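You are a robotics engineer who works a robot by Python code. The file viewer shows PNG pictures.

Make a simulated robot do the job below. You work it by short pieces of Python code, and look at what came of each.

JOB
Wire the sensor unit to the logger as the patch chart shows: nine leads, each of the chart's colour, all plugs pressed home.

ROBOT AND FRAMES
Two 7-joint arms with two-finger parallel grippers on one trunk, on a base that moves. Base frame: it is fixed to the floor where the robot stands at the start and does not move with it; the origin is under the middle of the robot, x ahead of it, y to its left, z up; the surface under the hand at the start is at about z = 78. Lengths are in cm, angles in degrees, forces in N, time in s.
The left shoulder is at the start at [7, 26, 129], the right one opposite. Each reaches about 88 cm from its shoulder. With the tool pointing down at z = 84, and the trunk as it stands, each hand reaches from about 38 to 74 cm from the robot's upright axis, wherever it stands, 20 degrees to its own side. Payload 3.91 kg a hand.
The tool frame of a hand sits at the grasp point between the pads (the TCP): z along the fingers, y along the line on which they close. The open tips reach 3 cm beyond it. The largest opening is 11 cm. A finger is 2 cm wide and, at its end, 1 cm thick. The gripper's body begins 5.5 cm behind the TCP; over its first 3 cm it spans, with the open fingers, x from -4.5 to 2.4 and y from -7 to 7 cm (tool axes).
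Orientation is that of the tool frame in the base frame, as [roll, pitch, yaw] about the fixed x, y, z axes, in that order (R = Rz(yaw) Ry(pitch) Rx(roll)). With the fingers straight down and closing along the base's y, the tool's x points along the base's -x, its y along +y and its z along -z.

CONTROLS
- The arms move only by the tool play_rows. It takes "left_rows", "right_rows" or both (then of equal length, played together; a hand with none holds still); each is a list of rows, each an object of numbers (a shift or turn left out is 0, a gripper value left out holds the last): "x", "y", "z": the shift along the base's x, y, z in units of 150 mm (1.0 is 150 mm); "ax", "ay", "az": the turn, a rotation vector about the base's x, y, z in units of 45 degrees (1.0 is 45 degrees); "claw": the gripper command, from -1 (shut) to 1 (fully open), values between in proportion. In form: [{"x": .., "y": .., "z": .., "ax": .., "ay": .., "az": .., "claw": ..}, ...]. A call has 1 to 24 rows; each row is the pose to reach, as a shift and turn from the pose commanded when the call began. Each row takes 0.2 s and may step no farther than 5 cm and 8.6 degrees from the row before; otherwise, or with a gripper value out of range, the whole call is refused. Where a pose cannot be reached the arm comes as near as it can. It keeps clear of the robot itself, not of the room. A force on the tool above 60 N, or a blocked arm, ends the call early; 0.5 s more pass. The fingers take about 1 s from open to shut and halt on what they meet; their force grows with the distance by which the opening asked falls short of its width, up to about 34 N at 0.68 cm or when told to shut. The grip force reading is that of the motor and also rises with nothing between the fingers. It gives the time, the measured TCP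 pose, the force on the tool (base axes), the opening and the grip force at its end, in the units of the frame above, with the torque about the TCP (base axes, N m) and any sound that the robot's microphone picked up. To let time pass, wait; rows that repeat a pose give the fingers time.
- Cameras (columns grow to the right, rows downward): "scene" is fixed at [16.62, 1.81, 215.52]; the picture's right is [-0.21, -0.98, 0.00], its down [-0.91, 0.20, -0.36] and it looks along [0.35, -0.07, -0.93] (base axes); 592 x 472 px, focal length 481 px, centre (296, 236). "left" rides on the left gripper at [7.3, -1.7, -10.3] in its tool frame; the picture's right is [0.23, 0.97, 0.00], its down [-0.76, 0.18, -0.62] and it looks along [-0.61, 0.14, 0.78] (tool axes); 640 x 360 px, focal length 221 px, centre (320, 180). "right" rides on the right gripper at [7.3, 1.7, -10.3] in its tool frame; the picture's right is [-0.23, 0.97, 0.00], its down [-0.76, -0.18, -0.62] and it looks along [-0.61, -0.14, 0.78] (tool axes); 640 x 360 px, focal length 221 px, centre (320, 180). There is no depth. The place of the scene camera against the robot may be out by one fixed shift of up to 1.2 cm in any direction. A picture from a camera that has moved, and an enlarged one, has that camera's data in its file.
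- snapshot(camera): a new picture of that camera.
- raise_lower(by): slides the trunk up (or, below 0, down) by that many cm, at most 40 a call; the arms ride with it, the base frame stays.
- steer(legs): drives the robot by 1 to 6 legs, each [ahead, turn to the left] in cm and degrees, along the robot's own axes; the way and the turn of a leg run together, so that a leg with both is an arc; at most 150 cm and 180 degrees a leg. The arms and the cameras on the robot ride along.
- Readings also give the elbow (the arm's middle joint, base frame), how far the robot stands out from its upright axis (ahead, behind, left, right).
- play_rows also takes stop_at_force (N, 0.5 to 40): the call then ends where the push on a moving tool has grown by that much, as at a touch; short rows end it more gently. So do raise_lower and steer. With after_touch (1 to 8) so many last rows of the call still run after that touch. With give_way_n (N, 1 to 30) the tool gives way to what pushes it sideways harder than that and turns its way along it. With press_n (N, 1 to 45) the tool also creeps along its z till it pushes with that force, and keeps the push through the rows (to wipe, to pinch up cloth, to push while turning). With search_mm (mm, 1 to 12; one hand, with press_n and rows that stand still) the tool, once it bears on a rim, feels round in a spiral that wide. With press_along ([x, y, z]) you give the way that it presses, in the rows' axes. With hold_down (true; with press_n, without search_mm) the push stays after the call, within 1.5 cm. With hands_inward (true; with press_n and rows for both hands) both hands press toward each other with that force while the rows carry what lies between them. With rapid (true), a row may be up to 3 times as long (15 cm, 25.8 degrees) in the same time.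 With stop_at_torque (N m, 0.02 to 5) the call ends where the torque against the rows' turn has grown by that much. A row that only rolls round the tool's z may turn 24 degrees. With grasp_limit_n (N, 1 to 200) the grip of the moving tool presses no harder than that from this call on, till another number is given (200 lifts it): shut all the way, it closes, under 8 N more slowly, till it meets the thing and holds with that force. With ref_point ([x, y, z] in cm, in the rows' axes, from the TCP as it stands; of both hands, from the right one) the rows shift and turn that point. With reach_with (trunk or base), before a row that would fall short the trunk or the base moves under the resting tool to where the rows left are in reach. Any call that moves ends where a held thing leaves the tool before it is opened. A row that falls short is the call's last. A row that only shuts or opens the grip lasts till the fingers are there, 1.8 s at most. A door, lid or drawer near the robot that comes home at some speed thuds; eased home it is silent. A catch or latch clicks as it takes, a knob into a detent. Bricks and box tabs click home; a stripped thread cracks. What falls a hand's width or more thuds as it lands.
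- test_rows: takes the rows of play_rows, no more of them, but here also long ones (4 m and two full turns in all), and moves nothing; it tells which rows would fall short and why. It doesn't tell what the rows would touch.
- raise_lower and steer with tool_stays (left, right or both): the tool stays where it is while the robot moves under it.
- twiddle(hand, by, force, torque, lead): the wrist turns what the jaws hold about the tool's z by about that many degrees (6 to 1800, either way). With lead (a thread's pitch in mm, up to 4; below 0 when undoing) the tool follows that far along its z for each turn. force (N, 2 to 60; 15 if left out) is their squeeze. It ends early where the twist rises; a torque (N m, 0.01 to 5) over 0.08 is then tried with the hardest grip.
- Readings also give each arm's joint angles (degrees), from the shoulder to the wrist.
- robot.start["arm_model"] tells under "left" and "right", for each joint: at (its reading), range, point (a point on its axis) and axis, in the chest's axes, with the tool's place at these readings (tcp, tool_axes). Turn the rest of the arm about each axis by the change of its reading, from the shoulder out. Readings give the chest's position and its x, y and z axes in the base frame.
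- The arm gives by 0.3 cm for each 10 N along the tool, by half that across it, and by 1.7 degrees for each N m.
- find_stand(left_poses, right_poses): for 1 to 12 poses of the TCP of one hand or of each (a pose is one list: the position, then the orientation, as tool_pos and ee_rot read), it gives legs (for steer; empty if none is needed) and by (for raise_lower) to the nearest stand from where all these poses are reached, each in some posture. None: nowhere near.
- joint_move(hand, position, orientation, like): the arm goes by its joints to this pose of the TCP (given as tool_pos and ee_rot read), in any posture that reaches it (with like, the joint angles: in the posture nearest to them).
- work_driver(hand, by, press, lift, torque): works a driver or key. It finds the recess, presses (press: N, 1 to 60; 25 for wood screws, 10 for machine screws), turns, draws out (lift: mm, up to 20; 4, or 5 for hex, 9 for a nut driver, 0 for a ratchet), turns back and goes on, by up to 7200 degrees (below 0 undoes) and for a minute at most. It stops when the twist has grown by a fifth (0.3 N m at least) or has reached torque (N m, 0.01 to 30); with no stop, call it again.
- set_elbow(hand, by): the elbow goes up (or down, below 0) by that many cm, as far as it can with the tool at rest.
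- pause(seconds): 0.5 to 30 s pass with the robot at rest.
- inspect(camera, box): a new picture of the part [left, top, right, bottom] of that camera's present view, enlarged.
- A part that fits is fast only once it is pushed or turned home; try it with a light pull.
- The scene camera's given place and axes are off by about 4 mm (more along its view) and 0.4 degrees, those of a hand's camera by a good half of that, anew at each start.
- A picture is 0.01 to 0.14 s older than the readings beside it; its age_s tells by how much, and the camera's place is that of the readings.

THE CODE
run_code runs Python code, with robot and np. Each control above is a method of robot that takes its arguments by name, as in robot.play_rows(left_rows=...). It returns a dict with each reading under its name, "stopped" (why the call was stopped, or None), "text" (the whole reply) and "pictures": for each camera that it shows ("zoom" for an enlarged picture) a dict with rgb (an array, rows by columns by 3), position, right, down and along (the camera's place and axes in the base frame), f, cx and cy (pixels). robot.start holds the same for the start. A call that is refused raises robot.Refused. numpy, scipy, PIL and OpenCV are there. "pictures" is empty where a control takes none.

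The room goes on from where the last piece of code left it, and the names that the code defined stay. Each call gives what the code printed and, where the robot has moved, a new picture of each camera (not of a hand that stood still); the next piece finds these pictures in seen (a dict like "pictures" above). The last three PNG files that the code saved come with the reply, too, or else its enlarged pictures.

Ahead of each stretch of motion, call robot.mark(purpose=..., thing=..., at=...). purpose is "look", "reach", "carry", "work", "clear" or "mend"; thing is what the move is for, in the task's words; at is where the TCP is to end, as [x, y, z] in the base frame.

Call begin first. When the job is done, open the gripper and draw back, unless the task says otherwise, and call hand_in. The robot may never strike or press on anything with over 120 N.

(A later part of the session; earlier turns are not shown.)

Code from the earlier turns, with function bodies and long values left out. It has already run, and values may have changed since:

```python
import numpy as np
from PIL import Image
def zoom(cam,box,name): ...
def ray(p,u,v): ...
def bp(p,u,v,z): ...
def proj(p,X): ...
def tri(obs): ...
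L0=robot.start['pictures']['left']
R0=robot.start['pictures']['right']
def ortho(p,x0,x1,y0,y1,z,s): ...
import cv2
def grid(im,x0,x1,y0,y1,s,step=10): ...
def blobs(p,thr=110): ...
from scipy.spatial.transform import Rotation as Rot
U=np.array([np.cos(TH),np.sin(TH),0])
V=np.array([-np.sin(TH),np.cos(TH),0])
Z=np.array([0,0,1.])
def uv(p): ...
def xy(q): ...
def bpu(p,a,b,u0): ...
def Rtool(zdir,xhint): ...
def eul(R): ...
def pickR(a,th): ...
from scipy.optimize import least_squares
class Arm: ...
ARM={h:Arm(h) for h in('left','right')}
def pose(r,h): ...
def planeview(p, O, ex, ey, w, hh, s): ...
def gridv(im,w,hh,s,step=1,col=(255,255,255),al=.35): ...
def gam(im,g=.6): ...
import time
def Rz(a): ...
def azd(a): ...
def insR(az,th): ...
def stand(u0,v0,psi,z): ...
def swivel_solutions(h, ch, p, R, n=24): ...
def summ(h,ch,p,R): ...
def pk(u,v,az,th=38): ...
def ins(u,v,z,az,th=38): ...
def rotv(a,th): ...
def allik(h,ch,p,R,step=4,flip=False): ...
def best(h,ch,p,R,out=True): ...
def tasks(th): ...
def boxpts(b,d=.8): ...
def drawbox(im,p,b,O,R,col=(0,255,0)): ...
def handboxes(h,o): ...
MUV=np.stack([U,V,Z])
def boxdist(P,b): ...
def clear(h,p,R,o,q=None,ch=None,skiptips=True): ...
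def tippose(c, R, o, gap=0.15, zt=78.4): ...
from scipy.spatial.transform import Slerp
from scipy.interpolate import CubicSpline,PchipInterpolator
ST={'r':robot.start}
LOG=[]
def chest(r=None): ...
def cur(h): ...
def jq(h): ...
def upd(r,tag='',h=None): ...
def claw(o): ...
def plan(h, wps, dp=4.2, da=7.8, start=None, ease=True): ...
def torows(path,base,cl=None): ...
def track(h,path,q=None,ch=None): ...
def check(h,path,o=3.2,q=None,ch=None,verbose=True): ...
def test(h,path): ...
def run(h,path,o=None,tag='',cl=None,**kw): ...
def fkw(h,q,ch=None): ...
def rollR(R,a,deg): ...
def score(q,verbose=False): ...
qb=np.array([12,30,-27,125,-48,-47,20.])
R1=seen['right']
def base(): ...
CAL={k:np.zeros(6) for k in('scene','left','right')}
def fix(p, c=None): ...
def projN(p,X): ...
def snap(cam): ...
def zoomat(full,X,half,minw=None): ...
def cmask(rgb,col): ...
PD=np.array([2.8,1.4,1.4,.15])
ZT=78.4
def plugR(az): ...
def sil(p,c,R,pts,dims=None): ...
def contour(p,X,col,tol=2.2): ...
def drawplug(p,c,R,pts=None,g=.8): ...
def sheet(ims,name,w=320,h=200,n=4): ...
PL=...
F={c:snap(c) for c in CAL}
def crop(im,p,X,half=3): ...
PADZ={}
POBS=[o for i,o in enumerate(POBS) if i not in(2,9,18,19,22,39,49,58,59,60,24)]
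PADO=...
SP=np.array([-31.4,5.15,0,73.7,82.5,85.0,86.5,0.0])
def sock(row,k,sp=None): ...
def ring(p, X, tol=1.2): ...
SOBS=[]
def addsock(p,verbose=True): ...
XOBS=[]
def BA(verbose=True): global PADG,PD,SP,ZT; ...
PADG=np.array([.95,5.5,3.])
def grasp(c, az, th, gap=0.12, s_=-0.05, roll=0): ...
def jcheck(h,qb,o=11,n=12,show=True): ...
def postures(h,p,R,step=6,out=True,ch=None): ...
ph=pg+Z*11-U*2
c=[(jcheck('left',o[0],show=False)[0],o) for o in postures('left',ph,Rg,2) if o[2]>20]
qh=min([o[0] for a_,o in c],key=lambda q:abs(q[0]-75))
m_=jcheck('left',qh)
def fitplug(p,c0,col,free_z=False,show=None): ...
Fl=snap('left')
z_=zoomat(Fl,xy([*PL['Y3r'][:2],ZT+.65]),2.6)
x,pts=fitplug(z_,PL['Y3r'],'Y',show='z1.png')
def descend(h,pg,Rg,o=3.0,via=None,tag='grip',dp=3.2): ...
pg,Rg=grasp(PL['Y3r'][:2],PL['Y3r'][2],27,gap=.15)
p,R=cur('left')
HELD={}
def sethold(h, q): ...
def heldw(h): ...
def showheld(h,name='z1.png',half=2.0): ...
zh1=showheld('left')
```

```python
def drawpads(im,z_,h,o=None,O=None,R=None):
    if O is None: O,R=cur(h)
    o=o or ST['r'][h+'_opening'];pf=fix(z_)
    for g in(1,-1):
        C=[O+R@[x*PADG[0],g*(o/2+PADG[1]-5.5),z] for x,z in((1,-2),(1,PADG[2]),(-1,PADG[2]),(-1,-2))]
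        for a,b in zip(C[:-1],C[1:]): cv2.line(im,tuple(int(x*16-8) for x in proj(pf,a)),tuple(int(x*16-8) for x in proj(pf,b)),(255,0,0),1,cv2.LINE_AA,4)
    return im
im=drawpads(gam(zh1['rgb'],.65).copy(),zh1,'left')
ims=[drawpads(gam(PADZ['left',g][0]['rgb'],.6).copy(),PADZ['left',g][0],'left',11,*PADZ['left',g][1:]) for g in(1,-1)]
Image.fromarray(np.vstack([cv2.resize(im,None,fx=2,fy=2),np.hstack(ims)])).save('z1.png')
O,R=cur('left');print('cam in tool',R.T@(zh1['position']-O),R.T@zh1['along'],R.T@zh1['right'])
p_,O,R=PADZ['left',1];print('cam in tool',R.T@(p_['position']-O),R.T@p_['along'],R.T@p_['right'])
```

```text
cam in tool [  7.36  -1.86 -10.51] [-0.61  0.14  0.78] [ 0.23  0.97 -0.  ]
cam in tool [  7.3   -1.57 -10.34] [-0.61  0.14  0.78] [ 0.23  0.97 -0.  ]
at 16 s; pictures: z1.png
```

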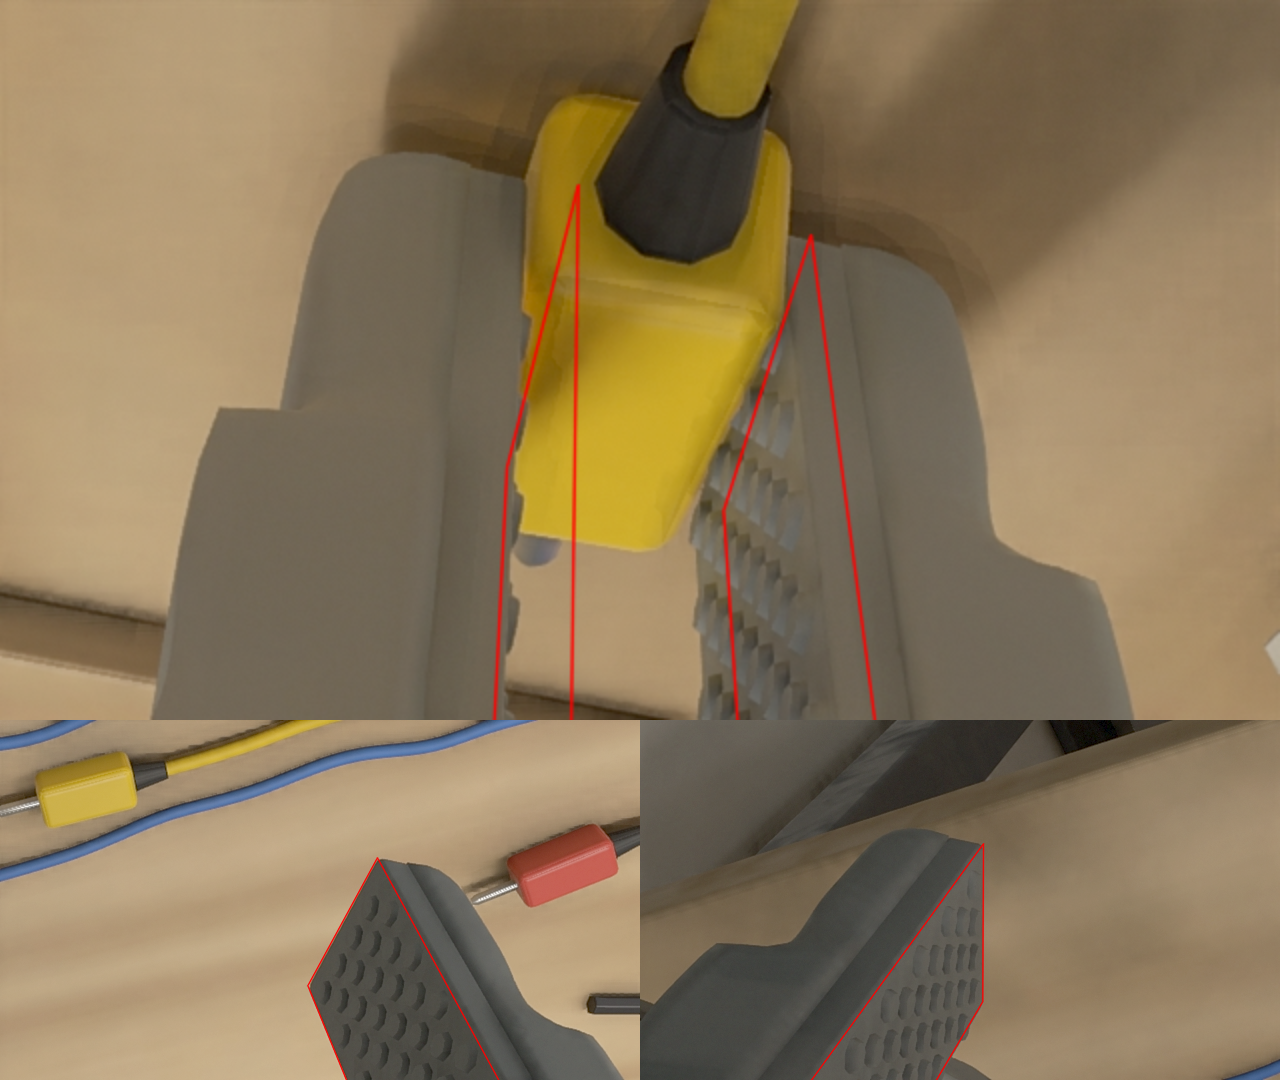

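```python
from scipy.sparse import lil_matrix
MOUNT={}
for h,s in(('left',-1),('right',1)):
    al=np.array([-.6065,-s*.1412,.7825]);al/=np.linalg.norm(al);ri=np.array([-s*.227,.9739,0]);ri-=al*(ri@al);ri/=np.linalg.norm(ri)
    MOUNT[h]=(np.array([7.3,s*1.7,-10.3]),np.stack([ri,np.cross(al,ri),al],1))
def camtool(p,h):
    M=np.stack([p['right'],p['down'],p['along']],1);u_,_,v_=np.linalg.svd(M);R=u_@v_@MOUNT[h][1].T
    return np.array(p['position'])-R@MOUNT[h][0],R
def remount(p,h,O,pid):
    _,R=camtool(p,h);return {**p,'position':O+R@MOUNT[h][0],'pid':pid,'cam':h,'O':O,'R':R}
CMD={'left':(pg+(ph-pose(LOG[2][1],'left')[0]),Rg),'right':None}
KNOWN=[('left',L0,[pose(robot.start,'left')[0]]),('right',R0,[pose(robot.start,'right')[0]]),('right',R1,[pose(LOG[0][1],'right')[0],fkw('right',qb,chest(robot.start))[0]]),
 ('left',F['left'],[pose(LOG[1][1],'left')[0]]),('right',F['right'],[pose(LOG[1][1],'right')[0]]),('left',Fl,[pose(LOG[2][1],'left')[0],ph])]
def fixold(p):
    if p['cam']=='scene' or 'pid' in p: return p
    for i,(h,q,ps) in enumerate(KNOWN):
        if h==p['cam'] and np.linalg.norm(np.array(q['position'])-p['position'])<.1: return remount(p,h,np.mean(ps+[camtool(q,h)[0]],0),i)
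    raise ValueError
for i,(h,q,ps) in enumerate(KNOWN): print(h,[np.round(x-camtool(q,h)[0],2) for x in ps])
POBS=[(n,fixold(p),pts) for n,p,pts in POBS];SOBS=[(a,k,fixold(p),c) for a,k,p,c in SOBS]
PADL=[]
for h,g,xx,c in PADO:
    p=PADZ[h,g][0];M=MOUNT[h][1];PADL.append((h,g,xx,np.array(c,float),11.0,dict(position=MOUNT[h][0],right=M[:,0],down=M[:,1],along=M[:,2],f=p['f'],cx=p['cx'],cy=p['cy'],cam=h)))
M=MOUNT['left'][1];pz=dict(position=MOUNT['left'][0],right=M[:,0],down=M[:,1],along=M[:,2],f=zh1['f'],cx=zh1['cx'],cy=zh1['cy'],cam='left')
PADL.append(('left',-1,1,np.array([527/2,180/2]),1.3,pz))
DP={};NP=[10]
def BA(verbose=True,nfev=15):
    global PD,ZT,SP,PADG
    names=sorted({o[0] for o in POBS});pids=sorted({o[1]['pid'] for o in POBS if 'pid' in o[1]}|{o[2]['pid'] for o in SOBS if 'pid' in o[2]})
    x0=np.r_[CAL['scene'],CAL['left'],CAL['right'],PD,ZT,SP,PADG,np.ravel([PL[n] for n in names]),np.ravel([DP.get(i,np.zeros(3)) for i in pids])]
    ic={'scene':np.arange(6),'left':np.arange(6,12),'right':np.arange(12,18)};ip={n:34+3*i+np.arange(3) for i,n in enumerate(names)};iq={n:34+3*len(names)+3*i+np.arange(3) for i,n in enumerate(pids)}
    def cam(p,x):
        pf=fix(p,x[ic[p['cam']]])
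        if 'pid' in p: pf['position']=pf['position']+x[iq[p['pid']]]
        return pf
    def idx(p): return np.r_[ic[p['cam']],iq[p['pid']] if 'pid' in p else []].astype(int)
    B=[(lambda x:np.r_[x[:3]/.8,x[3:6]/.4,x[6:9]/.2,x[9:12]/.25,x[12:15]/.2,x[15:18]/.25,(x[31:34]-[.95,5.5,3])/.05,(x[21]-.15)/.03,(x[19]-x[20])/.01,x[30]/.1],np.arange(34))]
    for i in pids: B.append((lambda x,i=i:x[iq[i]]/.06,iq[i]))
    def fp(x,nm,p,pts):
        q=x[ip[nm]];pf=cam(p,x);c=xy([q[0],q[1],x[22]+x[20]/2]);d=np.linalg.norm(c-pf['position'])
        e=sil(pf,c,plugR(q[2]),pts,x[18:22])/(.015+.4*d/p['f']);return .25*np.sign(e)*np.sqrt(2*np.log1p(e**2/2))
    for nm,p,pts in POBS: B.append((lambda x,nm=nm,p=p,pts=pts:fp(x,nm,p,pts),np.r_[idx(p),18:23,ip[nm]]))
    def fs(x,row,k,p,c):
        cc,z=projN(cam(p,x),sock(row,k,x[23:31]));return (cc-c)*z/p['f']/(.02+.3*z/p['f']+.0003*z)
    for row,k,p,c in SOBS: B.append((lambda x,a=(row,k,p,c):fs(x,*a),np.r_[idx(p),23:31]))
    def fd(x,h,g,xx,c,o,p):
        cc,z=projN(fix(p,x[ic[h]]),np.array([xx*x[31],g*(o/2+x[32]-5.5),x[33]]));return (cc-c)*z/p['f']/.03
    for a in PADL: B.append((lambda x,a=a:fd(x,*a),np.r_[ic[a[0]],31:34]))
    for fn in XOBS: B.append((fn,np.arange(34)))
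    x=x0.copy()
    for it in range(nfev):
        H=np.zeros((len(x),len(x)));g=np.zeros(len(x));cost=0
        for fn,ii in B:
            ii=np.array(ii,int);r=np.ravel(fn(x));J=np.zeros((len(r),len(ii)))
            for j,k in enumerate(ii): y=x.copy();y[k]+=1e-3;J[:,j]=(np.ravel(fn(y))-r)/1e-3
            H[np.ix_(ii,ii)]+=J.T@J;g[ii]+=J.T@r;cost+=r@r/2
        dx=-np.linalg.solve(H+1e-3*np.eye(len(x)),g);x+=dx
        if np.abs(dx[:34]).max()<.004: break
    CAL.update(scene=x[:6],left=x[6:12],right=x[12:18]);PD=x[18:22];ZT=x[22];SP=x[23:31];PADG=x[31:34]
    for n in names: PL[n]=tuple(x[ip[n]])
    for i in pids: DP[i]=x[iq[i]]
    sd=np.sqrt(np.diag(np.linalg.inv(H)))
    if verbose: print('it',it,'cost',round(cost,1),CAL,'\nPD',PD,'ZT %.2f +- %.2f'%(ZT,sd[22]),'SP',SP,sd[23:31],'pad',PADG,'\nDP',{i:DP[i].round(2).tolist() for i in pids[-8:]})
t0=time.time();BA();print(time.time()-t0);print(PL['Y3r'])
```

```text
left [array([ 0.03, -0.04,  0.17])]
right [array([ 0.05, -0.05,  0.02])]
right [array([-0.01,  0.23,  0.08]), array([-0.05,  0.09,  0.01])]
left [array([-0.09, -0.11, -0.05])]
right [array([0.01, 0.09, 0.01])]
left [array([-0.2 , -0.  , -0.15]), array([-0.21, -0.01, -0.09])]
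it 10 cost 153.1 {'scene': array([-0.2 ,  2.23, -0.14,  0.87, -0.17, -0.1 ]), 'left': array([-0.06, -0.21,  0.  , -0.08,  0.05, -0.11]), 'right': array([-0.1 , -0.08, -0.24, -0.08,  0.05, -0.18])} 
PD [2.7  1.31 1.31 0.16] ZT 78.15 +- 0.05 SP [-30.9    5.19   0.05  73.78  82.6   85.26  86.6   -0.01] [0.06 0.01 0.09 0.05 0.06 0.07 0.06 0.02] pad [0.95 5.53 2.97] 
DP {0: [0.03, -0.01, 0.02], 1: [0.05, -0.05, 0.02], 3: [-0.01, 0.04, -0.03], 4: [-0.03, 0.04, 0.01], 5: [0.01, -0.01, 0.0]}
9.417632818222046
(np.float64(72.70949967062195), np.float64(21.289518600595812), np.float64(-90.11890990103417))
at 16 s; pictures: none, as the robot has not moved
```

```python
CMD={'left':(pg+(ph-pose(LOG[2][1],'left')[0]),Rg@pose(LOG[2][1],'left')[1].T@Rg),'right':None}
CMD['left']=(CMD['left'][0],Rg)
def cur(h): return CMD[h] if CMD[h] is not None else pose(ST['r'],h)
def rawsnap(cam): return {**robot.snapshot(camera=cam)['pictures'][cam],'cam':cam}
EST={}
def snap(cam):
    p=rawsnap(cam)
    if cam=='scene': return p
    O,R=camtool(p,cam);ps=[O,pose(ST['r'],cam)[0]]
    if CMD[cam] is not None and np.linalg.norm(CMD[cam][0]-np.mean(ps,0))<.35: ps.append(CMD[cam][0])
    key=(cam,len(LOG))
    if key not in EST: NP[0]+=1;EST[key]=NP[0]
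    return remount(p,cam,np.mean(ps,0),EST[key])
def est(h): p=snap(h);return p['O']+DP.get(p['pid'],0),p['R']
_zoomat=zoomat
def zoomat(full,X,half):
    p=_zoomat(full,X,half)
    if p is None or full['cam']=='scene': return p
    return {**p,**{k:full[k] for k in('position','pid','O','R')}}
def run(h,path,o=None,tag='',cl=None,**kw):
    n=len(path)
    if cl is None and o is not None:
        o0=ST['r'][h+'_opening'];k=min(n,6);cl=[claw(o0+(o-o0)*min(1,(i+1)/k)) for i in range(n)]
    k=int(np.ceil(n/24));cuts=np.linspace(0,n,k+1).round().astype(int)
    for a,b in zip(cuts[:-1],cuts[1:]):
        r=upd(robot.play_rows(**{h+'_rows':torows(path[a:b],cur(h),None if cl is None else cl[a:b])},**kw),tag,h)
        pm,Rm=pose(r,h);d=np.linalg.norm(pm-path[b-1][0]);da=np.degrees(Rot.from_matrix(Rm@path[b-1][1].T).magnitude())
        if r.get('stopped') or 'press_n' in kw or d>.5 or da>1.5:
            if not 'press_n' in kw: print('  off target by',uv(pm-path[b-1][0]),round(da,1))
            CMD[h]=None;O,R=est(h);CMD[h]=(O,R)
            if r.get('stopped'): break
        else: CMD[h]=path[b-1]
    return r
def sethold(h,q):
    p,R=est(h);c=R.T@(xy([q[0],q[1],ZT+PD[2]/2])-p);c[1]=0
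    a=R.T@azd(q[2]);a[1]=0;a/=np.linalg.norm(a);up=np.cross(a,[0,1,0]);up*=np.sign(up@(R.T@Z))
    HELD[h]=(c,np.stack([a,np.cross(up,a),up],1));print('held c',c,'tilt',np.degrees(np.arctan2(a[2],-a[0])).round(1))
def heldw(h): p,R=est(h);c,Rp=HELD[h];return p+R@c,R@Rp
def showheld(h,name='z1.png',half=1.6):
    Fh=snap(h);c,Rp=heldw(h);z_=zoomat(Fh,c,half);im=drawplug(z_,c,Rp,g=.65);im=drawpads(im,z_,h,None,z_['O'],z_['R'])
    Image.fromarray(np.hstack([gam(z_['rgb'],.65),im])).save(name);return z_
sethold('left',PL['Y3r']);zh1=showheld('left')
```

```text
held c [-0.06  0.    3.1 ] tilt 27.0
at 16 s; pictures: z1.png
```

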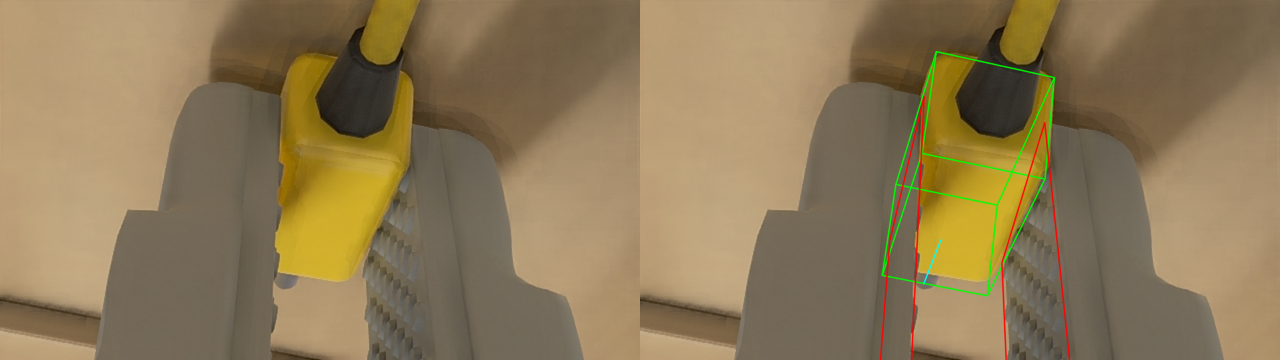

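```python
PIN=1.35
def inspose(h,X,az,hgt):
    # tool pose that stands the held plug upright with its front face hgt above X, the fingers pointing to bench azimuth az
    c,Rp=HELD[h];d=azd(az);W=np.stack([-Z,np.cross(-d,-Z),-d],1);R=W@Rp.T
    return np.array(X)+Z*(hgt+PD[0]/2)-R@c,R
def sl(Ra,Rb,t): return Slerp([0,1],Rot.from_matrix([Ra,Rb]))(t).as_matrix()
pi_,Ri=inspose('left',sock('L',9),-42,PIN+1.5);p0,R0_=cur('left');print(uv(pi_),Ri[:,2]@MUV.T,Ri[:,0]@MUV.T)
wps=[(p0+Z*8+V*1,R0_),(xy([71,25,112]),sl(R0_,Ri,.25)),(xy([66,20,134]),sl(R0_,Ri,.55)),(xy([60,5,140]),sl(R0_,Ri,.75)),(xy([55,-16,138]),sl(R0_,Ri,.9))]
pathA=plan('left',wps,dp=4.4);tr=check('left',pathA,1.3);test('left',pathA)
wps=[(xy([52,-26,129]),Ri),(xy([57,-34,110]),Ri),(xy([66,-46,95]),Ri),(pi_,Ri)]
pathB=plan('left',wps,dp=4.2,start=pathA[-1]);tr2=check('left',pathB,1.3,q=tr[-1][0]);test('left',pathA+pathB)
print([np.round(t[0]).astype(int).tolist() for t in (tr+tr2)[::4]])
```

```text
[ 71.76 -49.82  88.25] [ 0.66 -0.6  -0.45] [ 0.34 -0.3   0.89]
rows 23 clear 2.4 card1 @0 ikerr 0.84 margins [ 64   1  46   1   1  77 148] qend [ -2 146  45 143 -47  -4  14] elbow end [ 38.  19. 162.] min v 19.0 min z 122.0
test: left hand would fall short: row 21, 22, 23 (row 21: joint 2, 4 at its end (1 is at the shoulder); short by 1.1 cm and 1.0 degrees; the last pose is in reach with the trunk moved by -5.0 cm; with reach_with the robot looks for a place from which the rows are in reach)
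rows 17 clear 3.4 logger @16 ikerr 40.32 margins [  1   1  36   1   1  53 118] qend [-65 146  31 111   5 -24 -51] elbow end [ 62.   6. 140.] min v 5.0 min z 140.0
test: left hand would fall short: row 13, 14, 15, 16, 17, 18, 19, 20, 21, 22, 23, 24 (row 13: joint 2, 4 at its end (1 is at the shoulder); short by 1.1 cm and 1.0 degrees; another posture of the arm reaches the last pose; with reach_with the robot looks for a place from which the rows are in reach)
[[59, 76, -101, 60, -38, 38, 24], [85, 93, -92, 81, -70, 20, 5], [57, 104, -39, 98, -83, 17, -8], [47, 114, -10, 110, -82, 23, -19], [34, 120, 15, 133, -67, 21, -7], [12, 146, 26, 143, -36, 1, 9], [-26, 146, 73, 143, -68, -7, 17], [-65, 146, 97, 143, -83, -40, -1], [-65, 146, 111, 143, -83, -62, -29], [-65, 146, 33, 116, 5, -30, -52]]
at 16 s; pictures: scene
```

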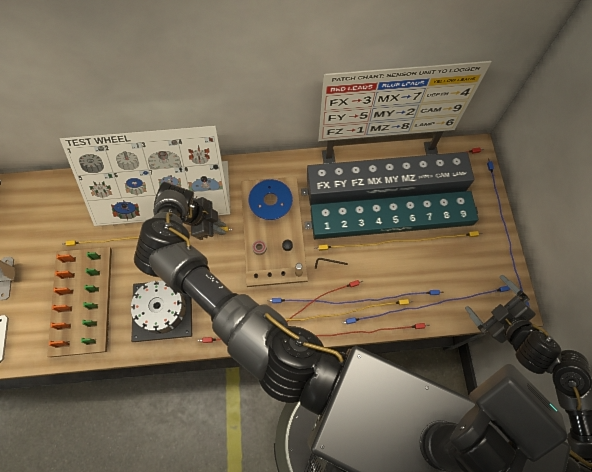

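```python
def freepath(h,P,qa,qb,Ra,Rb,w=None,N=40,ch=None,tmap=None):
    # positions through P; orientation from the joint path nearest to the straight one between qa and qb
    ch=ch or chest();c,Rc=ch;A=ARM[h];P=np.array(P);s=np.r_[0,np.cumsum(np.linalg.norm(np.diff(P,axis=0),axis=1))];s/=s[-1]
    fp=PchipInterpolator(s,P);w=np.array([1,1,.7,1,.7,.7,.5]) if w is None else np.array(w);out=[];q=np.array(qa,float);Q=[]
    for t in np.linspace(0,1,N+1)[1:]:
        tt=t if tmap is None else np.interp(t,*tmap);qr=qa+(qb-qa)*tt;pl=Rc.T@(fp(t)-c)
        for k in range(30):
            x,R,pts,ax=A.fk(q);J=np.cross(ax,x-pts).T*w;Ji=np.linalg.pinv(J)
            dq=w*(np.degrees(Ji@(pl-x))+.5*(np.eye(7)-Ji@J)@((qr-q)/w));m=np.abs(dq).max();q=q+dq*min(1,15/m)
            if m<.05: break
        out.append((fp(t),Rc@A.fk(q)[1]));Q.append(q.copy())
    # take out the model's small end errors
    e0=Rot.from_matrix(Ra@(Rc@A.fk(qa)[1]).T).as_rotvec();e1=Rot.from_matrix(Rb@out[-1][1].T).as_rotvec()
    out=[(p,Rot.from_rotvec(e0*(1-t)+e1*t).as_matrix()@R) for (p,R),t in zip(out,np.linspace(0,1,N+1)[1:])]
    return out,np.array(Q)
def replan(h,dense,dp=4.4,da=7.8,start=None,ease=True):
    p0,R0_=start or cur(h);P=np.array([p0]+[d[0] for d in dense]);Rs=Rot.from_matrix([R0_]+[d[1] for d in dense])
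    d=np.maximum(np.linalg.norm(np.diff(P,axis=0),axis=1)/dp,np.degrees((Rs[1:]*Rs[:-1].inv()).magnitude())/da)+1e-6;c=np.r_[0,np.cumsum(d)]
    n=int(np.ceil(c[-1]+(1.25 if ease else 0)));w=np.ones(n)
    if ease and n>3: w[0]=.55;w[-1]=.35;w[-2]=.85
    t=np.minimum(np.cumsum(w)/w.sum()*c[-1],c[-1]);fr=Slerp(c,Rs)
    return [(np.array([np.interp(x,c,P[:,k]) for k in range(3)]),fr(x).as_matrix()) for x in t]
qe=postures('left',pi_,Ri,3)[0][0];print(qe)
P=[p0,p0+Z*8+V*.5,xy([72,23,112]),xy([70,19,133]),xy([67,6,139]),xy([63,-14,137]),xy([58.5,-29,128]),xy([59,-39,112]),xy([64,-48,97]),pi_]
dense,Q=freepath('left',P,jq('left'),qe,R0_,Ri,N=50)
path=replan('left',dense);tr=check('left',path,1.3);test('left',path)
for i in range(0,len(path),3):
    p,R=path[i];print(i,uv(p).round(),'z',R[:,2]@MUV.T,'pin',(R@HELD['left'][1][:,0])@MUV.T,np.round(tr[i][0]).astype(int))
```

```text
[ 58.33   7.33 -93.67  57.16   6.81 -39.41 -97.  ]
rows 40 clear 2.4 card1 @0 ikerr 0.00 margins [82 28 47 16 49 73 80] qend [ 61   7 -98  57   6 -40 -92] elbow end [ 54. -11. 110.] min v -11.0 min z 110.0
test: every row is in reach
0 [73. 23. 84.] z [ 0.02 -0.49 -0.87] pin [-0.03 -1.    0.04] [  56   77 -100   60  -35   40   23]
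3 [73. 23. 97.] z [ 0.17 -0.65 -0.74] pin [-0.21 -0.96  0.18] [ 64  93 -94  77 -33  42  13]
6 [ 72.  23. 108.] z [ 0.34 -0.73 -0.59] pin [-0.38 -0.91  0.14] [ 70 106 -88  90 -28  42   5]
9 [ 72.  23. 119.] z [ 0.48 -0.77 -0.42] pin [-0.48 -0.88 -0.01] [ 75 114 -83  99 -21  41  -3]
12 [ 71.  21. 128.] z [ 0.57 -0.8  -0.2 ] pin [-0.48 -0.86 -0.2 ] [ 82 119 -79 105 -13  38 -10]
15 [ 69.  15. 136.] z [ 0.54 -0.84  0.01] pin [-0.43 -0.82 -0.39] [ 87 118 -76 113  -6  33 -19]
18 [ 66.   3. 139.] z [ 0.33 -0.94  0.1 ] pin [-0.47 -0.7  -0.54] [ 88 107 -74 121  -2  26 -29]
21 [ 64.  -9. 138.] z [ 0.13 -0.99  0.11] pin [-0.5  -0.59 -0.63] [ 87  91 -74 126  -2  17 -40]
24 [ 61. -21. 134.] z [-0.03 -0.99  0.1 ] pin [-0.54 -0.51 -0.67] [ 84  73 -77 128  -1   7 -50]
27 [ 59. -31. 126.] z [-0.06 -1.    0.03] pin [-0.55 -0.44 -0.71] [ 78  58 -82 124   0  -3 -61]
30 [ 59. -37. 115.] z [ 0.03 -0.99 -0.12] pin [-0.5  -0.38 -0.78] [ 71  46 -87 116   1 -13 -71]
33 [ 61. -44. 104.] z [ 0.2  -0.94 -0.27] pin [-0.37 -0.31 -0.88] [ 65  32 -92 101   3 -24 -81]
36 [ 66. -49.  94.] z [ 0.47 -0.78 -0.4 ] pin [-0.15 -0.16 -0.98] [ 62  18 -96  79   6 -35 -89]
39 [ 72. -50.  88.] z [ 0.66 -0.6  -0.45] pin [-0. -0. -1.] [ 61   7 -98  57   6 -40 -92]
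at 16 s; pictures: scene
```

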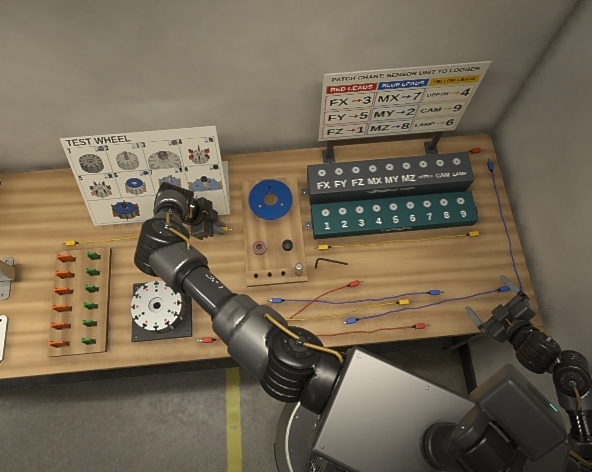

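```python
i_=int(np.argmin([np.linalg.norm(uv(d[0])-[69,15,136]) for d in dense]))
pathA=replan('left',dense[:i_+1]);check('left',pathA,1.3)
robot.mark(purpose='carry',thing='yellow lead to logger socket 9',at=pi_.tolist())
r=run('left',pathA,tag='lift')
Fs=snap('scene');z_=zoomat(Fs,xy([68,20,105]),32);Image.fromarray(z_['rgb']).save('z2.png')
zh=showheld('left')
```

```text
rows 17 clear 2.4 card1 @0 ikerr 0.01 margins [ 83  28  47  30  49  73 149] qend [ 87 117 -75 114  -5  32 -20] elbow end [ 30.  42. 131.] min v 31.0 min z 122.0
lift left t 20.3 uv [ 68.76  14.36 136.53] F [-0.5, -0.3, -0.2] open 1.3 grip 33.6 q [ 90 117 -75 114  -8  32 -20] elb [ 31.  42. 129.] chestz 128.63
at 21 s; pictures: scene, left, z2.png, z1.png
```

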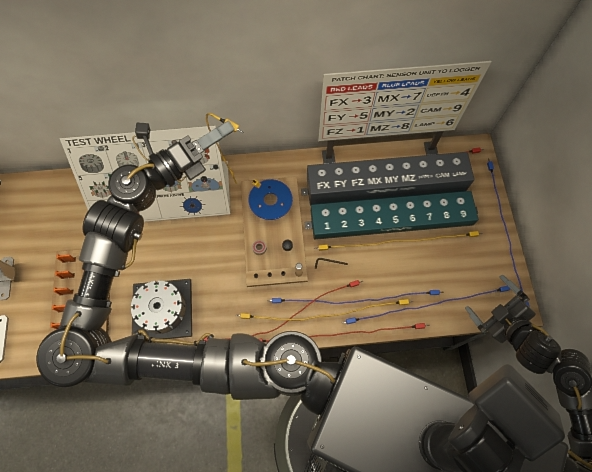

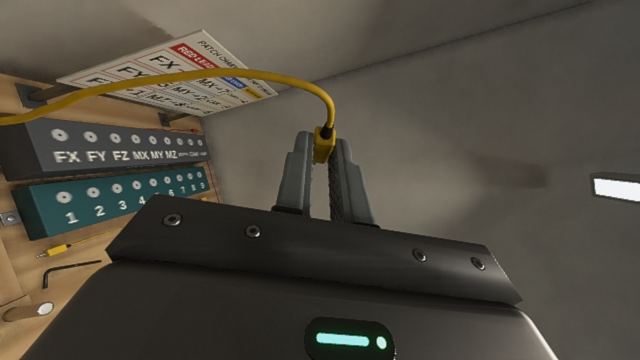

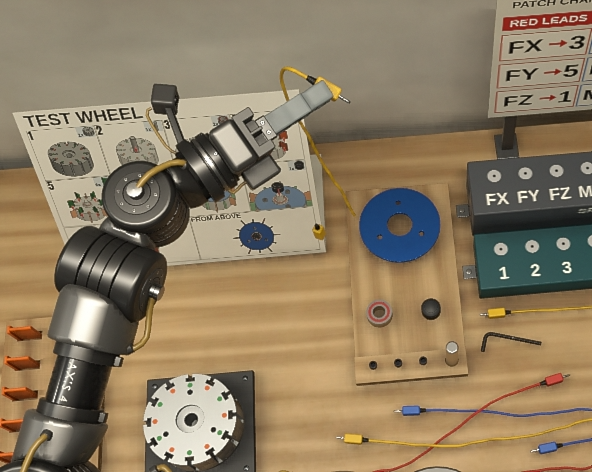

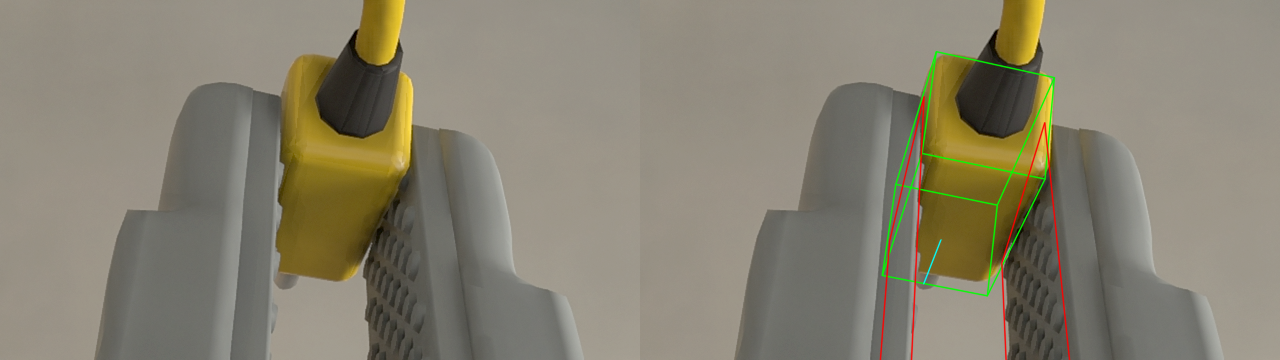

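```python
ims=[]
for k in range(8):
    r=robot.inspect(camera='scene',box=[190,110,330,250]);im=r['pictures']['zoom']['rgb'].copy();ims.append(im);print(r.get('clock'),r['text'][:80]);time.sleep(.15)
sheet(ims,'z1.png',370,295,4)
```

```text
None 3.37 times; it has an f, cx and cy of its own
None 3.37 times; it has an f, cx and cy of its own
None 3.37 times; it has an f, cx and cy of its own
None 3.37 times; it has an f, cx and cy of its own
None 3.37 times; it has an f, cx and cy of its own
None 3.37 times; it has an f, cx and cy of its own
None 3.37 times; it has an f, cx and cy of its own
None 3.37 times; it has an f, cx and cy of its own
at 25 s; pictures: z1.png
```

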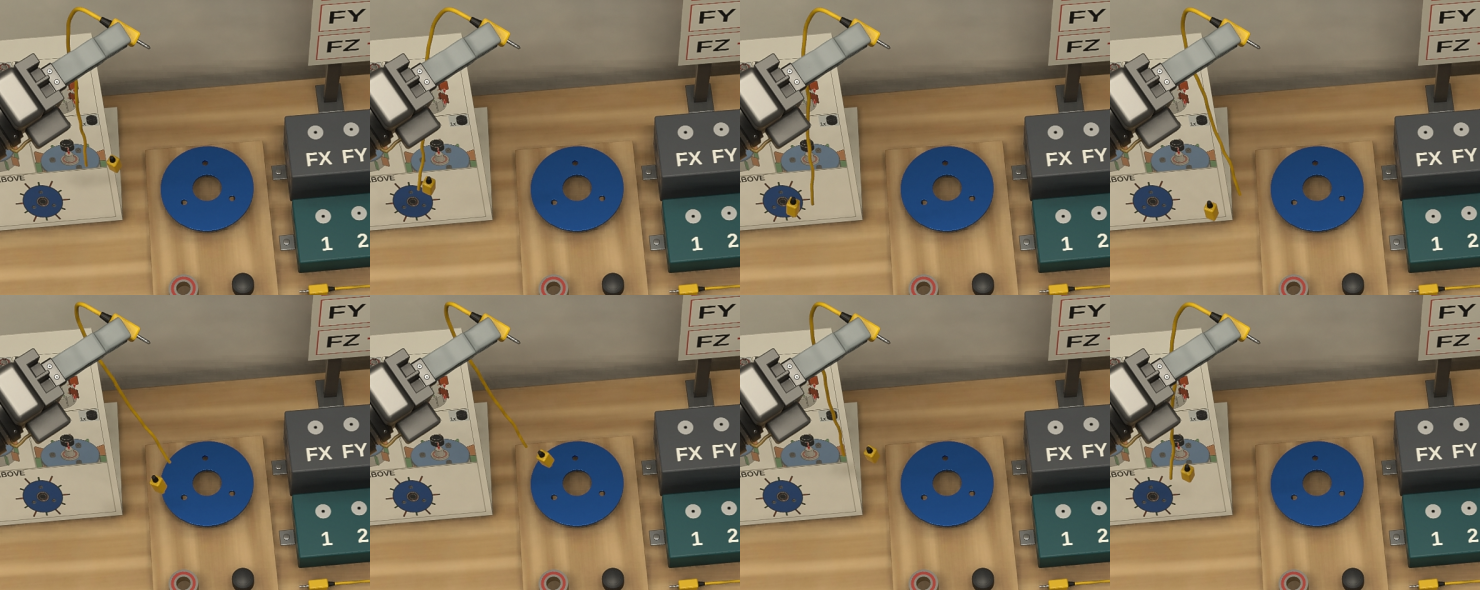

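```python
p0,R0_=cur('left')
P=[p0,xy([65,2,137]),xy([59.5,-15,135]),xy([53,-29,126]),xy([52.5,-35,116]),xy([56,-43,104]),xy([64,-49.5,95]),pi_]
dense,Q=freepath('left',P,jq('left'),qe,R0_,Ri,N=50)
path=replan('left',dense,dp=4.2);tr=check('left',path,1.3);t_=test('left',path)
for i in range(0,len(path),3):
    p,R=path[i];print(i,uv(p).round(),'z',R[:,2]@MUV.T,'pin',(R@HELD['left'][1][:,0])@MUV.T,np.round(tr[i][0]).astype(int))
rp=pose(ST['r'],'right')[0];print('to right hand',min(np.linalg.norm(p-rp) for p,R in path))
assert not any('short' in k for k in t_) and len(path)<=24
r=run('left',path,tag='carry')
```

```text
rows 26 clear 3.4 logger @25 ikerr 0.00 margins [80 31 48 13 77 74 82] qend [ 62   8 -99  59   5 -41 -90] elbow end [ 55. -11. 110.] min v -11.0 min z 110.0
test: every row is in reach
0 [ 68.  12. 137.] z [ 0.48 -0.88  0.04] pin [-0.45 -0.78 -0.44] [ 90 116 -75 115  -7  32 -22]
3 [ 64.   0. 137.] z [ 0.24 -0.97  0.06] pin [-0.52 -0.63 -0.57] [ 90 105 -75 124  -4  27 -31]
6 [ 61. -12. 136.] z [ 0.   -1.    0.07] pin [-0.57 -0.5  -0.65] [ 88  90 -77 129  -2  20 -41]
9 [ 56. -22. 132.] z [-0.19 -0.98  0.07] pin [-0.62 -0.39 -0.68] [ 85  72 -80 131   0  12 -50]
12 [ 53. -31. 124.] z [-0.24 -0.97  0.02] pin [-0.66 -0.32 -0.68] [ 77  57 -86 128   1   3 -60]
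15 [ 53. -37. 113.] z [-0.15 -0.98 -0.1 ] pin [-0.62 -0.29 -0.72] [ 70  46 -91 120   2  -7 -69]
18 [ 57. -44. 103.] z [ 0.06 -0.97 -0.25] pin [-0.48 -0.29 -0.83] [ 65  33 -94 105   5 -19 -78]
21 [ 64. -49.  95.] z [ 0.37 -0.85 -0.37] pin [-0.23 -0.22 -0.95] [ 63  20 -96  84   6 -31 -86]
24 [ 71. -50.  89.] z [ 0.63 -0.63 -0.45] pin [-0.02 -0.03 -1.  ] [ 62  10 -99  63   6 -41 -90]
to right hand 19.459163988241027
Traceback (most recent call last):
  File "code39", line 9, in <module>
    assert not any('short' in k for k in t_) and len(path)<=24
           ^^^^^^^^^^^^^^^^^^^^^^^^^^^^^^^^^^^^^^^^^^^^^^^^^^^
AssertionError
at 28 s; pictures: scene
```

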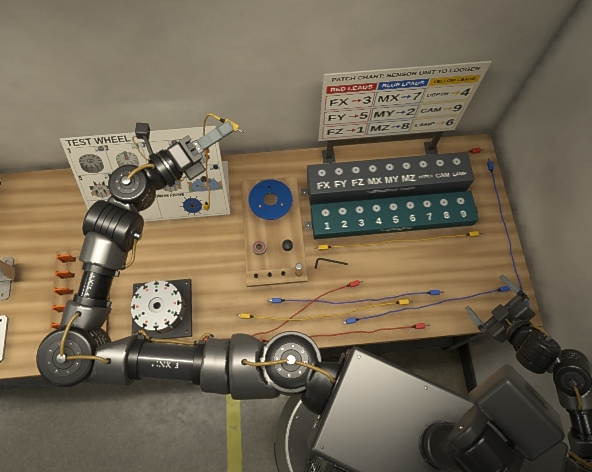

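```python
path=replan('left',dense,dp=4.65);print(len(path));assert len(path)<=24
r=run('left',path,tag='carry')
```

```text
24
carry left t 35.9 uv [ 71.67 -50.04  88.21] F [0.6, 0.6, -1.3] open 1.3 grip 33.5 q [  61    7 -100   58    6  -40  -90] elb [ 55. -11. 110.] chestz 129.11
at 36 s; pictures: scene, left
```

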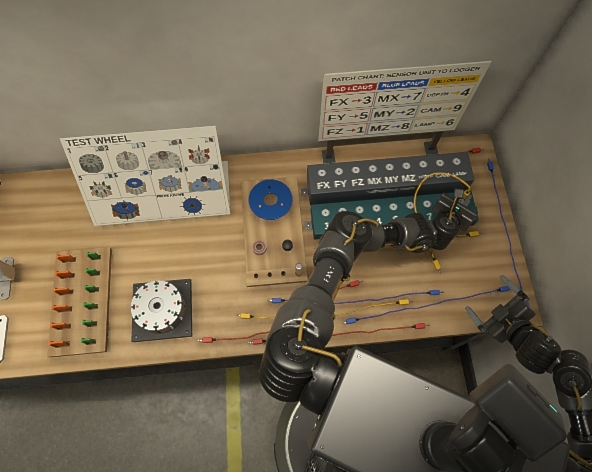

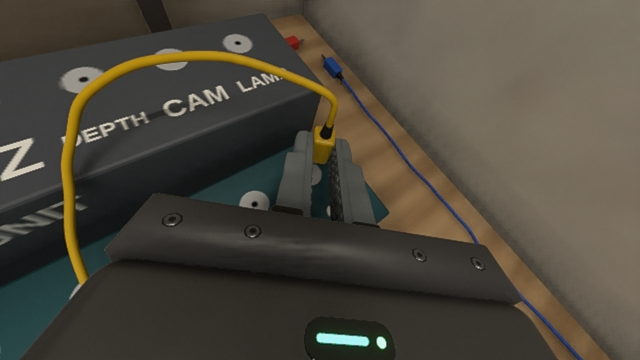

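```python
Fs=snap('scene');z_=zoomat(Fs,xy([68,-45,84]),20);Image.fromarray(z_['rgb']).save('z2.png')
Fl=snap('left')
for row,k in(('L',8),('S',7),('S',9),('L',9)):
    z_=zoomat(Fl,sock(row,k),2.2)
    if z_ is not None:
        r_=ring(z_,sock(row,k))
        if r_ is not None: print(row,k,'seen - model',uv(bp(fix(z_),*r_[0],sock(row,k)[2])-sock(row,k)),r_[1]);SOBS.append((row,k,z_,r_[0]))
def showins(h,row,k,name='z1.png',half=2.6):
    Fh=snap(h);c,Rp=heldw(h);X=sock(row,k);z_=zoomat(Fh,(c+X)/2,half);im=drawplug(z_,c,Rp,g=.65);pf=fix(z_)
    for rad in(1.08,.2):
        C=projN(pf,X+rad*(np.cos(np.linspace(0,6.3,40))[:,None]*U+np.sin(np.linspace(0,6.3,40))[:,None]*V))[0];cv2.polylines(im,[(C*16-8).astype(np.int32)],True,(255,0,255),1,cv2.LINE_AA,4)
    Image.fromarray(np.hstack([gam(z_['rgb'],.65),im])).save(name);print('tip - socket',uv(c+Rp[:,0]*(PD[0]/2+PIN)-X),'axis',Rp[:,0]@MUV.T);return z_
z_=showins('left','L',9)
```

```text
S 9 seen - model [-0.16  0.03  0.  ] 1.0879866218138767
tip - socket [-0.04 -0.14  1.55] axis [ 0.   -0.01 -1.  ]
at 36 s; pictures: z2.png, z1.png
```

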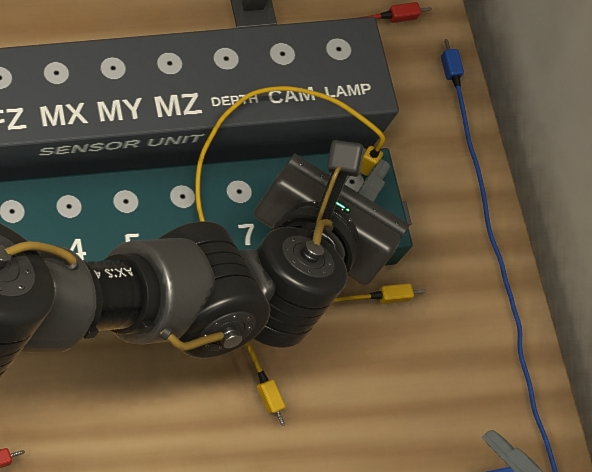

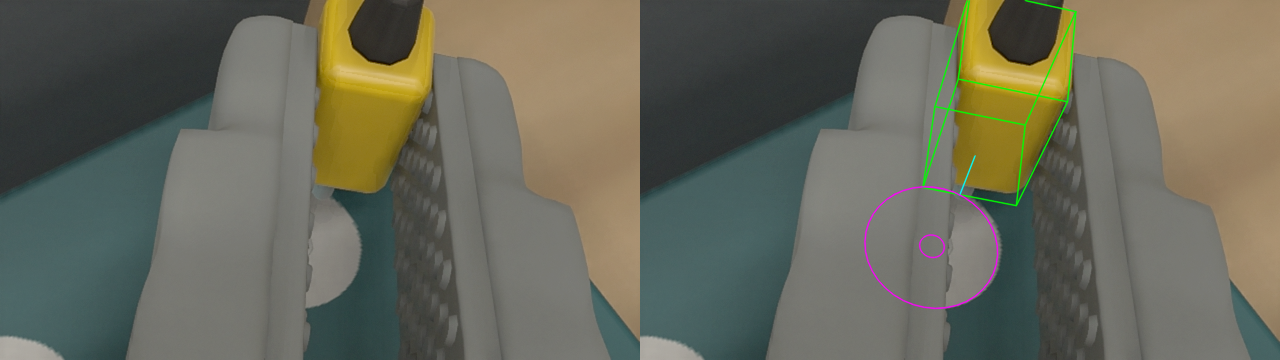

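```python
def tipoff(h,X):
    c,Rp=heldw(h);return c+Rp[:,0]*(PD[0]/2+PIN)-X
def press(h,n=15,search=3,rows=6,tag='press'):
    kw=dict(press_n=n,press_along=[0,0,-1])
    if search: kw['search_mm']=search
    r=run(h,[cur(h)]*rows,tag=tag,**kw);print(r['text'].split('clock')[0][:400]);print([l for l in r['text'].split('\n') if not l.startswith(('left_','right_','chest','trunk','robot','stands','clock'))])
    return r
X=sock('L',9)+xy([-.03,-.04,0]);d=tipoff('left',X);p0,R0_=cur('left')
tgt=p0-d*[1,1,1]+Z*.3
robot.mark(purpose='work',thing='yellow plug into logger socket 9',at=(tgt-Z*1.6).tolist())
r=run('left',[(p0+(tgt-p0)*.6,R0_),(tgt,R0_)],tag='down')
print('tip',uv(tipoff('left',X)))
r=press('left');print('tip',uv(tipoff('left',X)));z_=showins('left','L',9)
```

```text
down left t 37.0 uv [ 71.63 -49.87  86.88] F [0.2, -0.2, 0.4] open 1.3 grip 33.5 q [  60    6 -101   55    7  -39  -90] elb [ 54. -11. 110.] chestz 129.11
tip [-0.02  0.05  0.22]
press left t 49.0 uv [ 71.24 -49.44  85.11] F [-1.1, 2.5, 3.5] open 1.29 grip 34.2 q [  56    3 -109   47   24  -35  -92] elb [ 51. -13. 107.] chestz 129.07
  STOPPED: stopped in row 6 (left hand): it sank and bears again, or is held from two sides; the commanded pose is now the measured one

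["left joints allow a turn about the tool's z of: [130.0, -200.0]", 'the left tool went since the first touch: [-0.33, 0.35, -0.64]', 'stopped in row 6 (left hand): it sank and bears again, or is held from two sides; the commanded pose is now the measured one']
tip [ 0.05 -0.04 -1.06]
tip - socket [ 0.02 -0.08 -1.06] axis [ 0.12 -0.11 -0.99]
at 49 s; pictures: scene, left, z1.png
```

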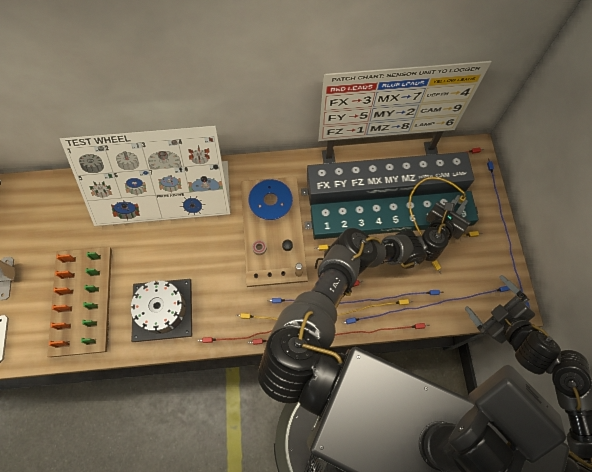

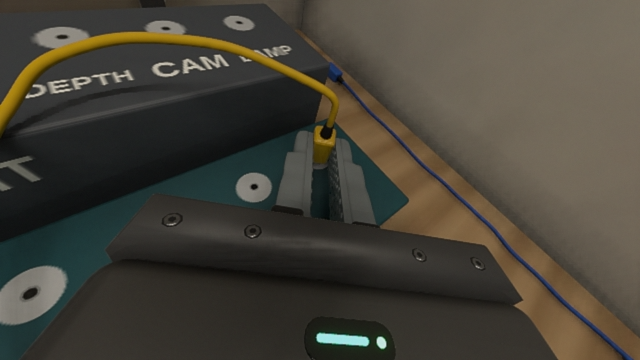

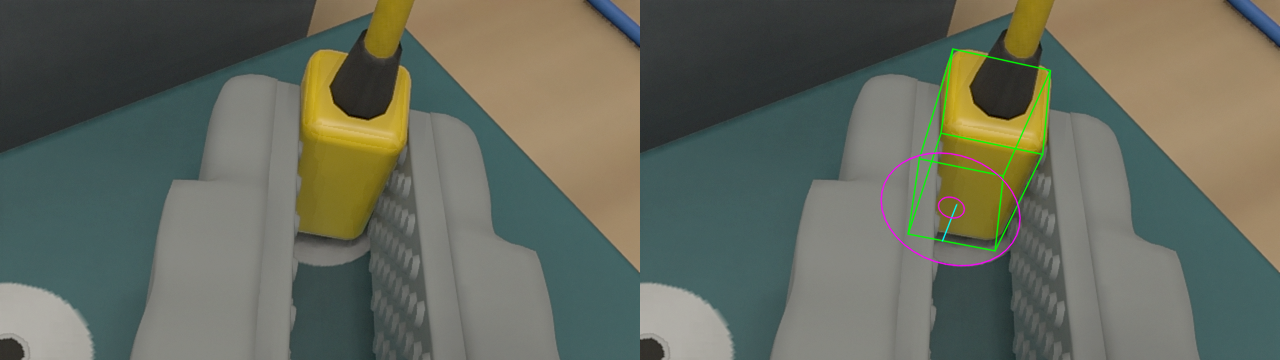

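```python
X=sock('L',9)+xy([-.03,-.04,0])
pu,Ru=inspose('left',X,-42,.3);p0,R0_=cur('left');c,Rp=HELD['left'];piv=c+Rp[:,0]*(PD[0]/2+.3)
pw0=p0+R0_@piv;pw1=pu+Ru@piv;print(uv(pw0-X),uv(pw1-X))
path=[]
for t in(.2,.45,.7,.9,1):
    R=sl(R0_,Ru,t);path.append((pw0+(pw1-pw0)*t-R@piv,R))
robot.mark(purpose='mend',thing='yellow plug in logger socket 9: set upright',at=pu.tolist())
r=run('left',path,tag='upright');print('tip',uv(tipoff('left',X)),r['left_ft_torque'])
z_=showins('left','L',9)
```

```text
[-0.07  0.08 -0.03] [ 0.  0. -0.]
upright left t 50.4 uv [ 71.71 -49.75  85.67] F [-1.3, 2.8, 2.7] open 1.29 grip 33.5 q [  59    5 -102   52    8  -37  -90] elb [ 54. -12. 109.] chestz 129.05
tip [-0.01  0.01 -1.07] [0.07, 0.03, 0.03]
tip - socket [-0.04 -0.03 -1.07] axis [ 0. -0. -1.]
at 50 s; pictures: scene, left, z1.png
```

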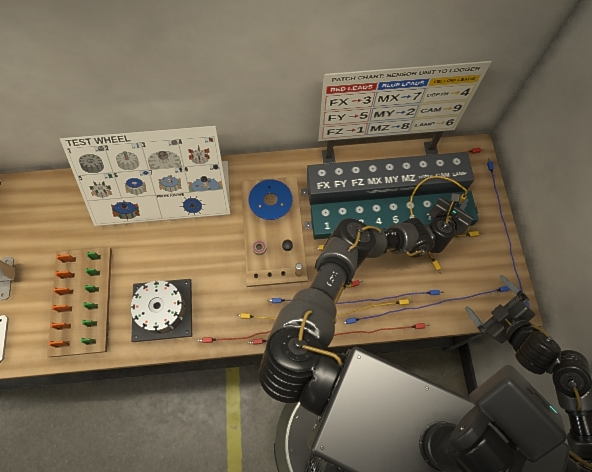

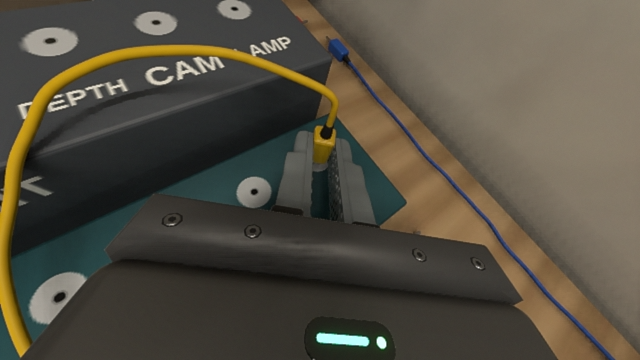

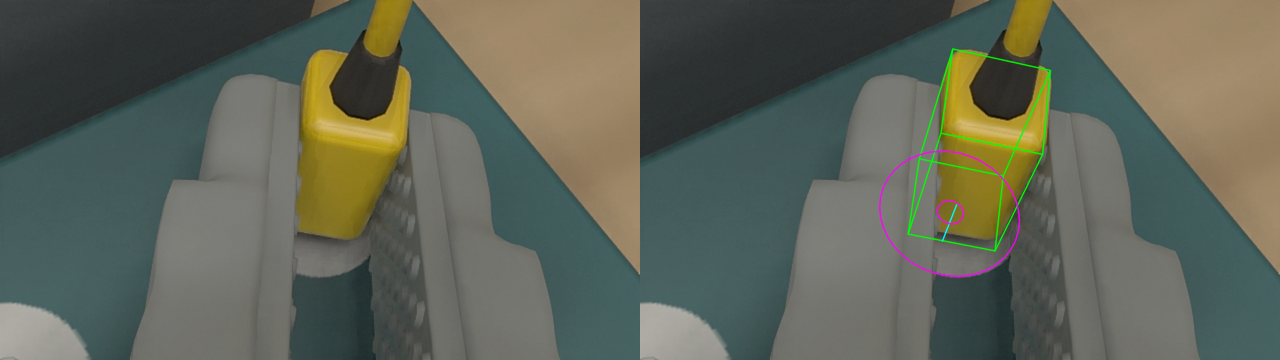

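```python
p0,R0_=cur('left');robot.mark(purpose='work',thing='yellow plug into logger socket 9',at=(p0-Z*.3).tolist())
path=[(p0+xy([-.02,.04,-.1*i]),R0_) for i in range(1,9)]
r=run('left',path,tag='push',stop_at_force=14);print(r['text']);print('tip',uv(tipoff('left',X)))
z_=showins('left','L',9)
Fr=snap('right');z2_=zoomat(Fr,X+Z*1,3);Image.fromarray(gam(z2_['rgb'],.7)).save('z2.png')
```

```text
push left t 52.3 uv [ 71.75 -49.79  85.14] F [-0.6, 4.1, 10.1] open 1.29 grip 34.4 q [  59    4 -102   50    8  -36  -89] elb [ 53. -12. 109.] chestz 129.1
clock: 52.3
left_tool_pos: [65.55, -57.71, 85.14]
left_ee_rot: [-179.9, -63.4, -48.3]
left_contact_force: [-0.6, 4.1, 10.1]
left_ft_torque: [-0.07, -0.12, 0.04]
left_opening: 1.29
left_finger_force: 34.4
left_joint angles: [58.7, 4.1, -101.9, 49.7, 8.5, -35.9, -89.4]
left_elbow: [51.42, -18.06, 108.69]
right_tool_pos: [34.47, -53.19, 93.39]
right_ee_rot: [-139.0, 39.4, -121.9]
right_contact_force: [0.9, -0.5, -0.7]
right_ft_torque: [0.03, 0.03, 0.02]
right_opening: 10.99
right_finger_force: 0.1
right_joint angles: [12.0, 30.3, -27.7, 124.9, -47.0, -47.1, 19.7]
right_elbow: [-8.26, -60.31, 96.79]
left joints allow a turn about the tool's z of: [130.0, -180.0]
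trunk travel left (down, up): [-80.0, 14.0]
robot x, y, heading: [4.48, -15.2, -36.7]
stands out: [77.6, 28.4, 33.5, 51.6]
chest position: [4.26, -15.34, 129.1]
chest axes: [[0.8006, -0.5992, 0.0019], [0.5992, 0.8006, -0.0002], [-0.0014, 0.0013, 1.0]]
heard: snap
tip [ 0.02  0.01 -1.48]
tip - socket [-0.01 -0.03 -1.48] axis [ 0.   -0.01 -1.  ]
at 52 s; pictures: scene, left, z1.png, z2.png
```

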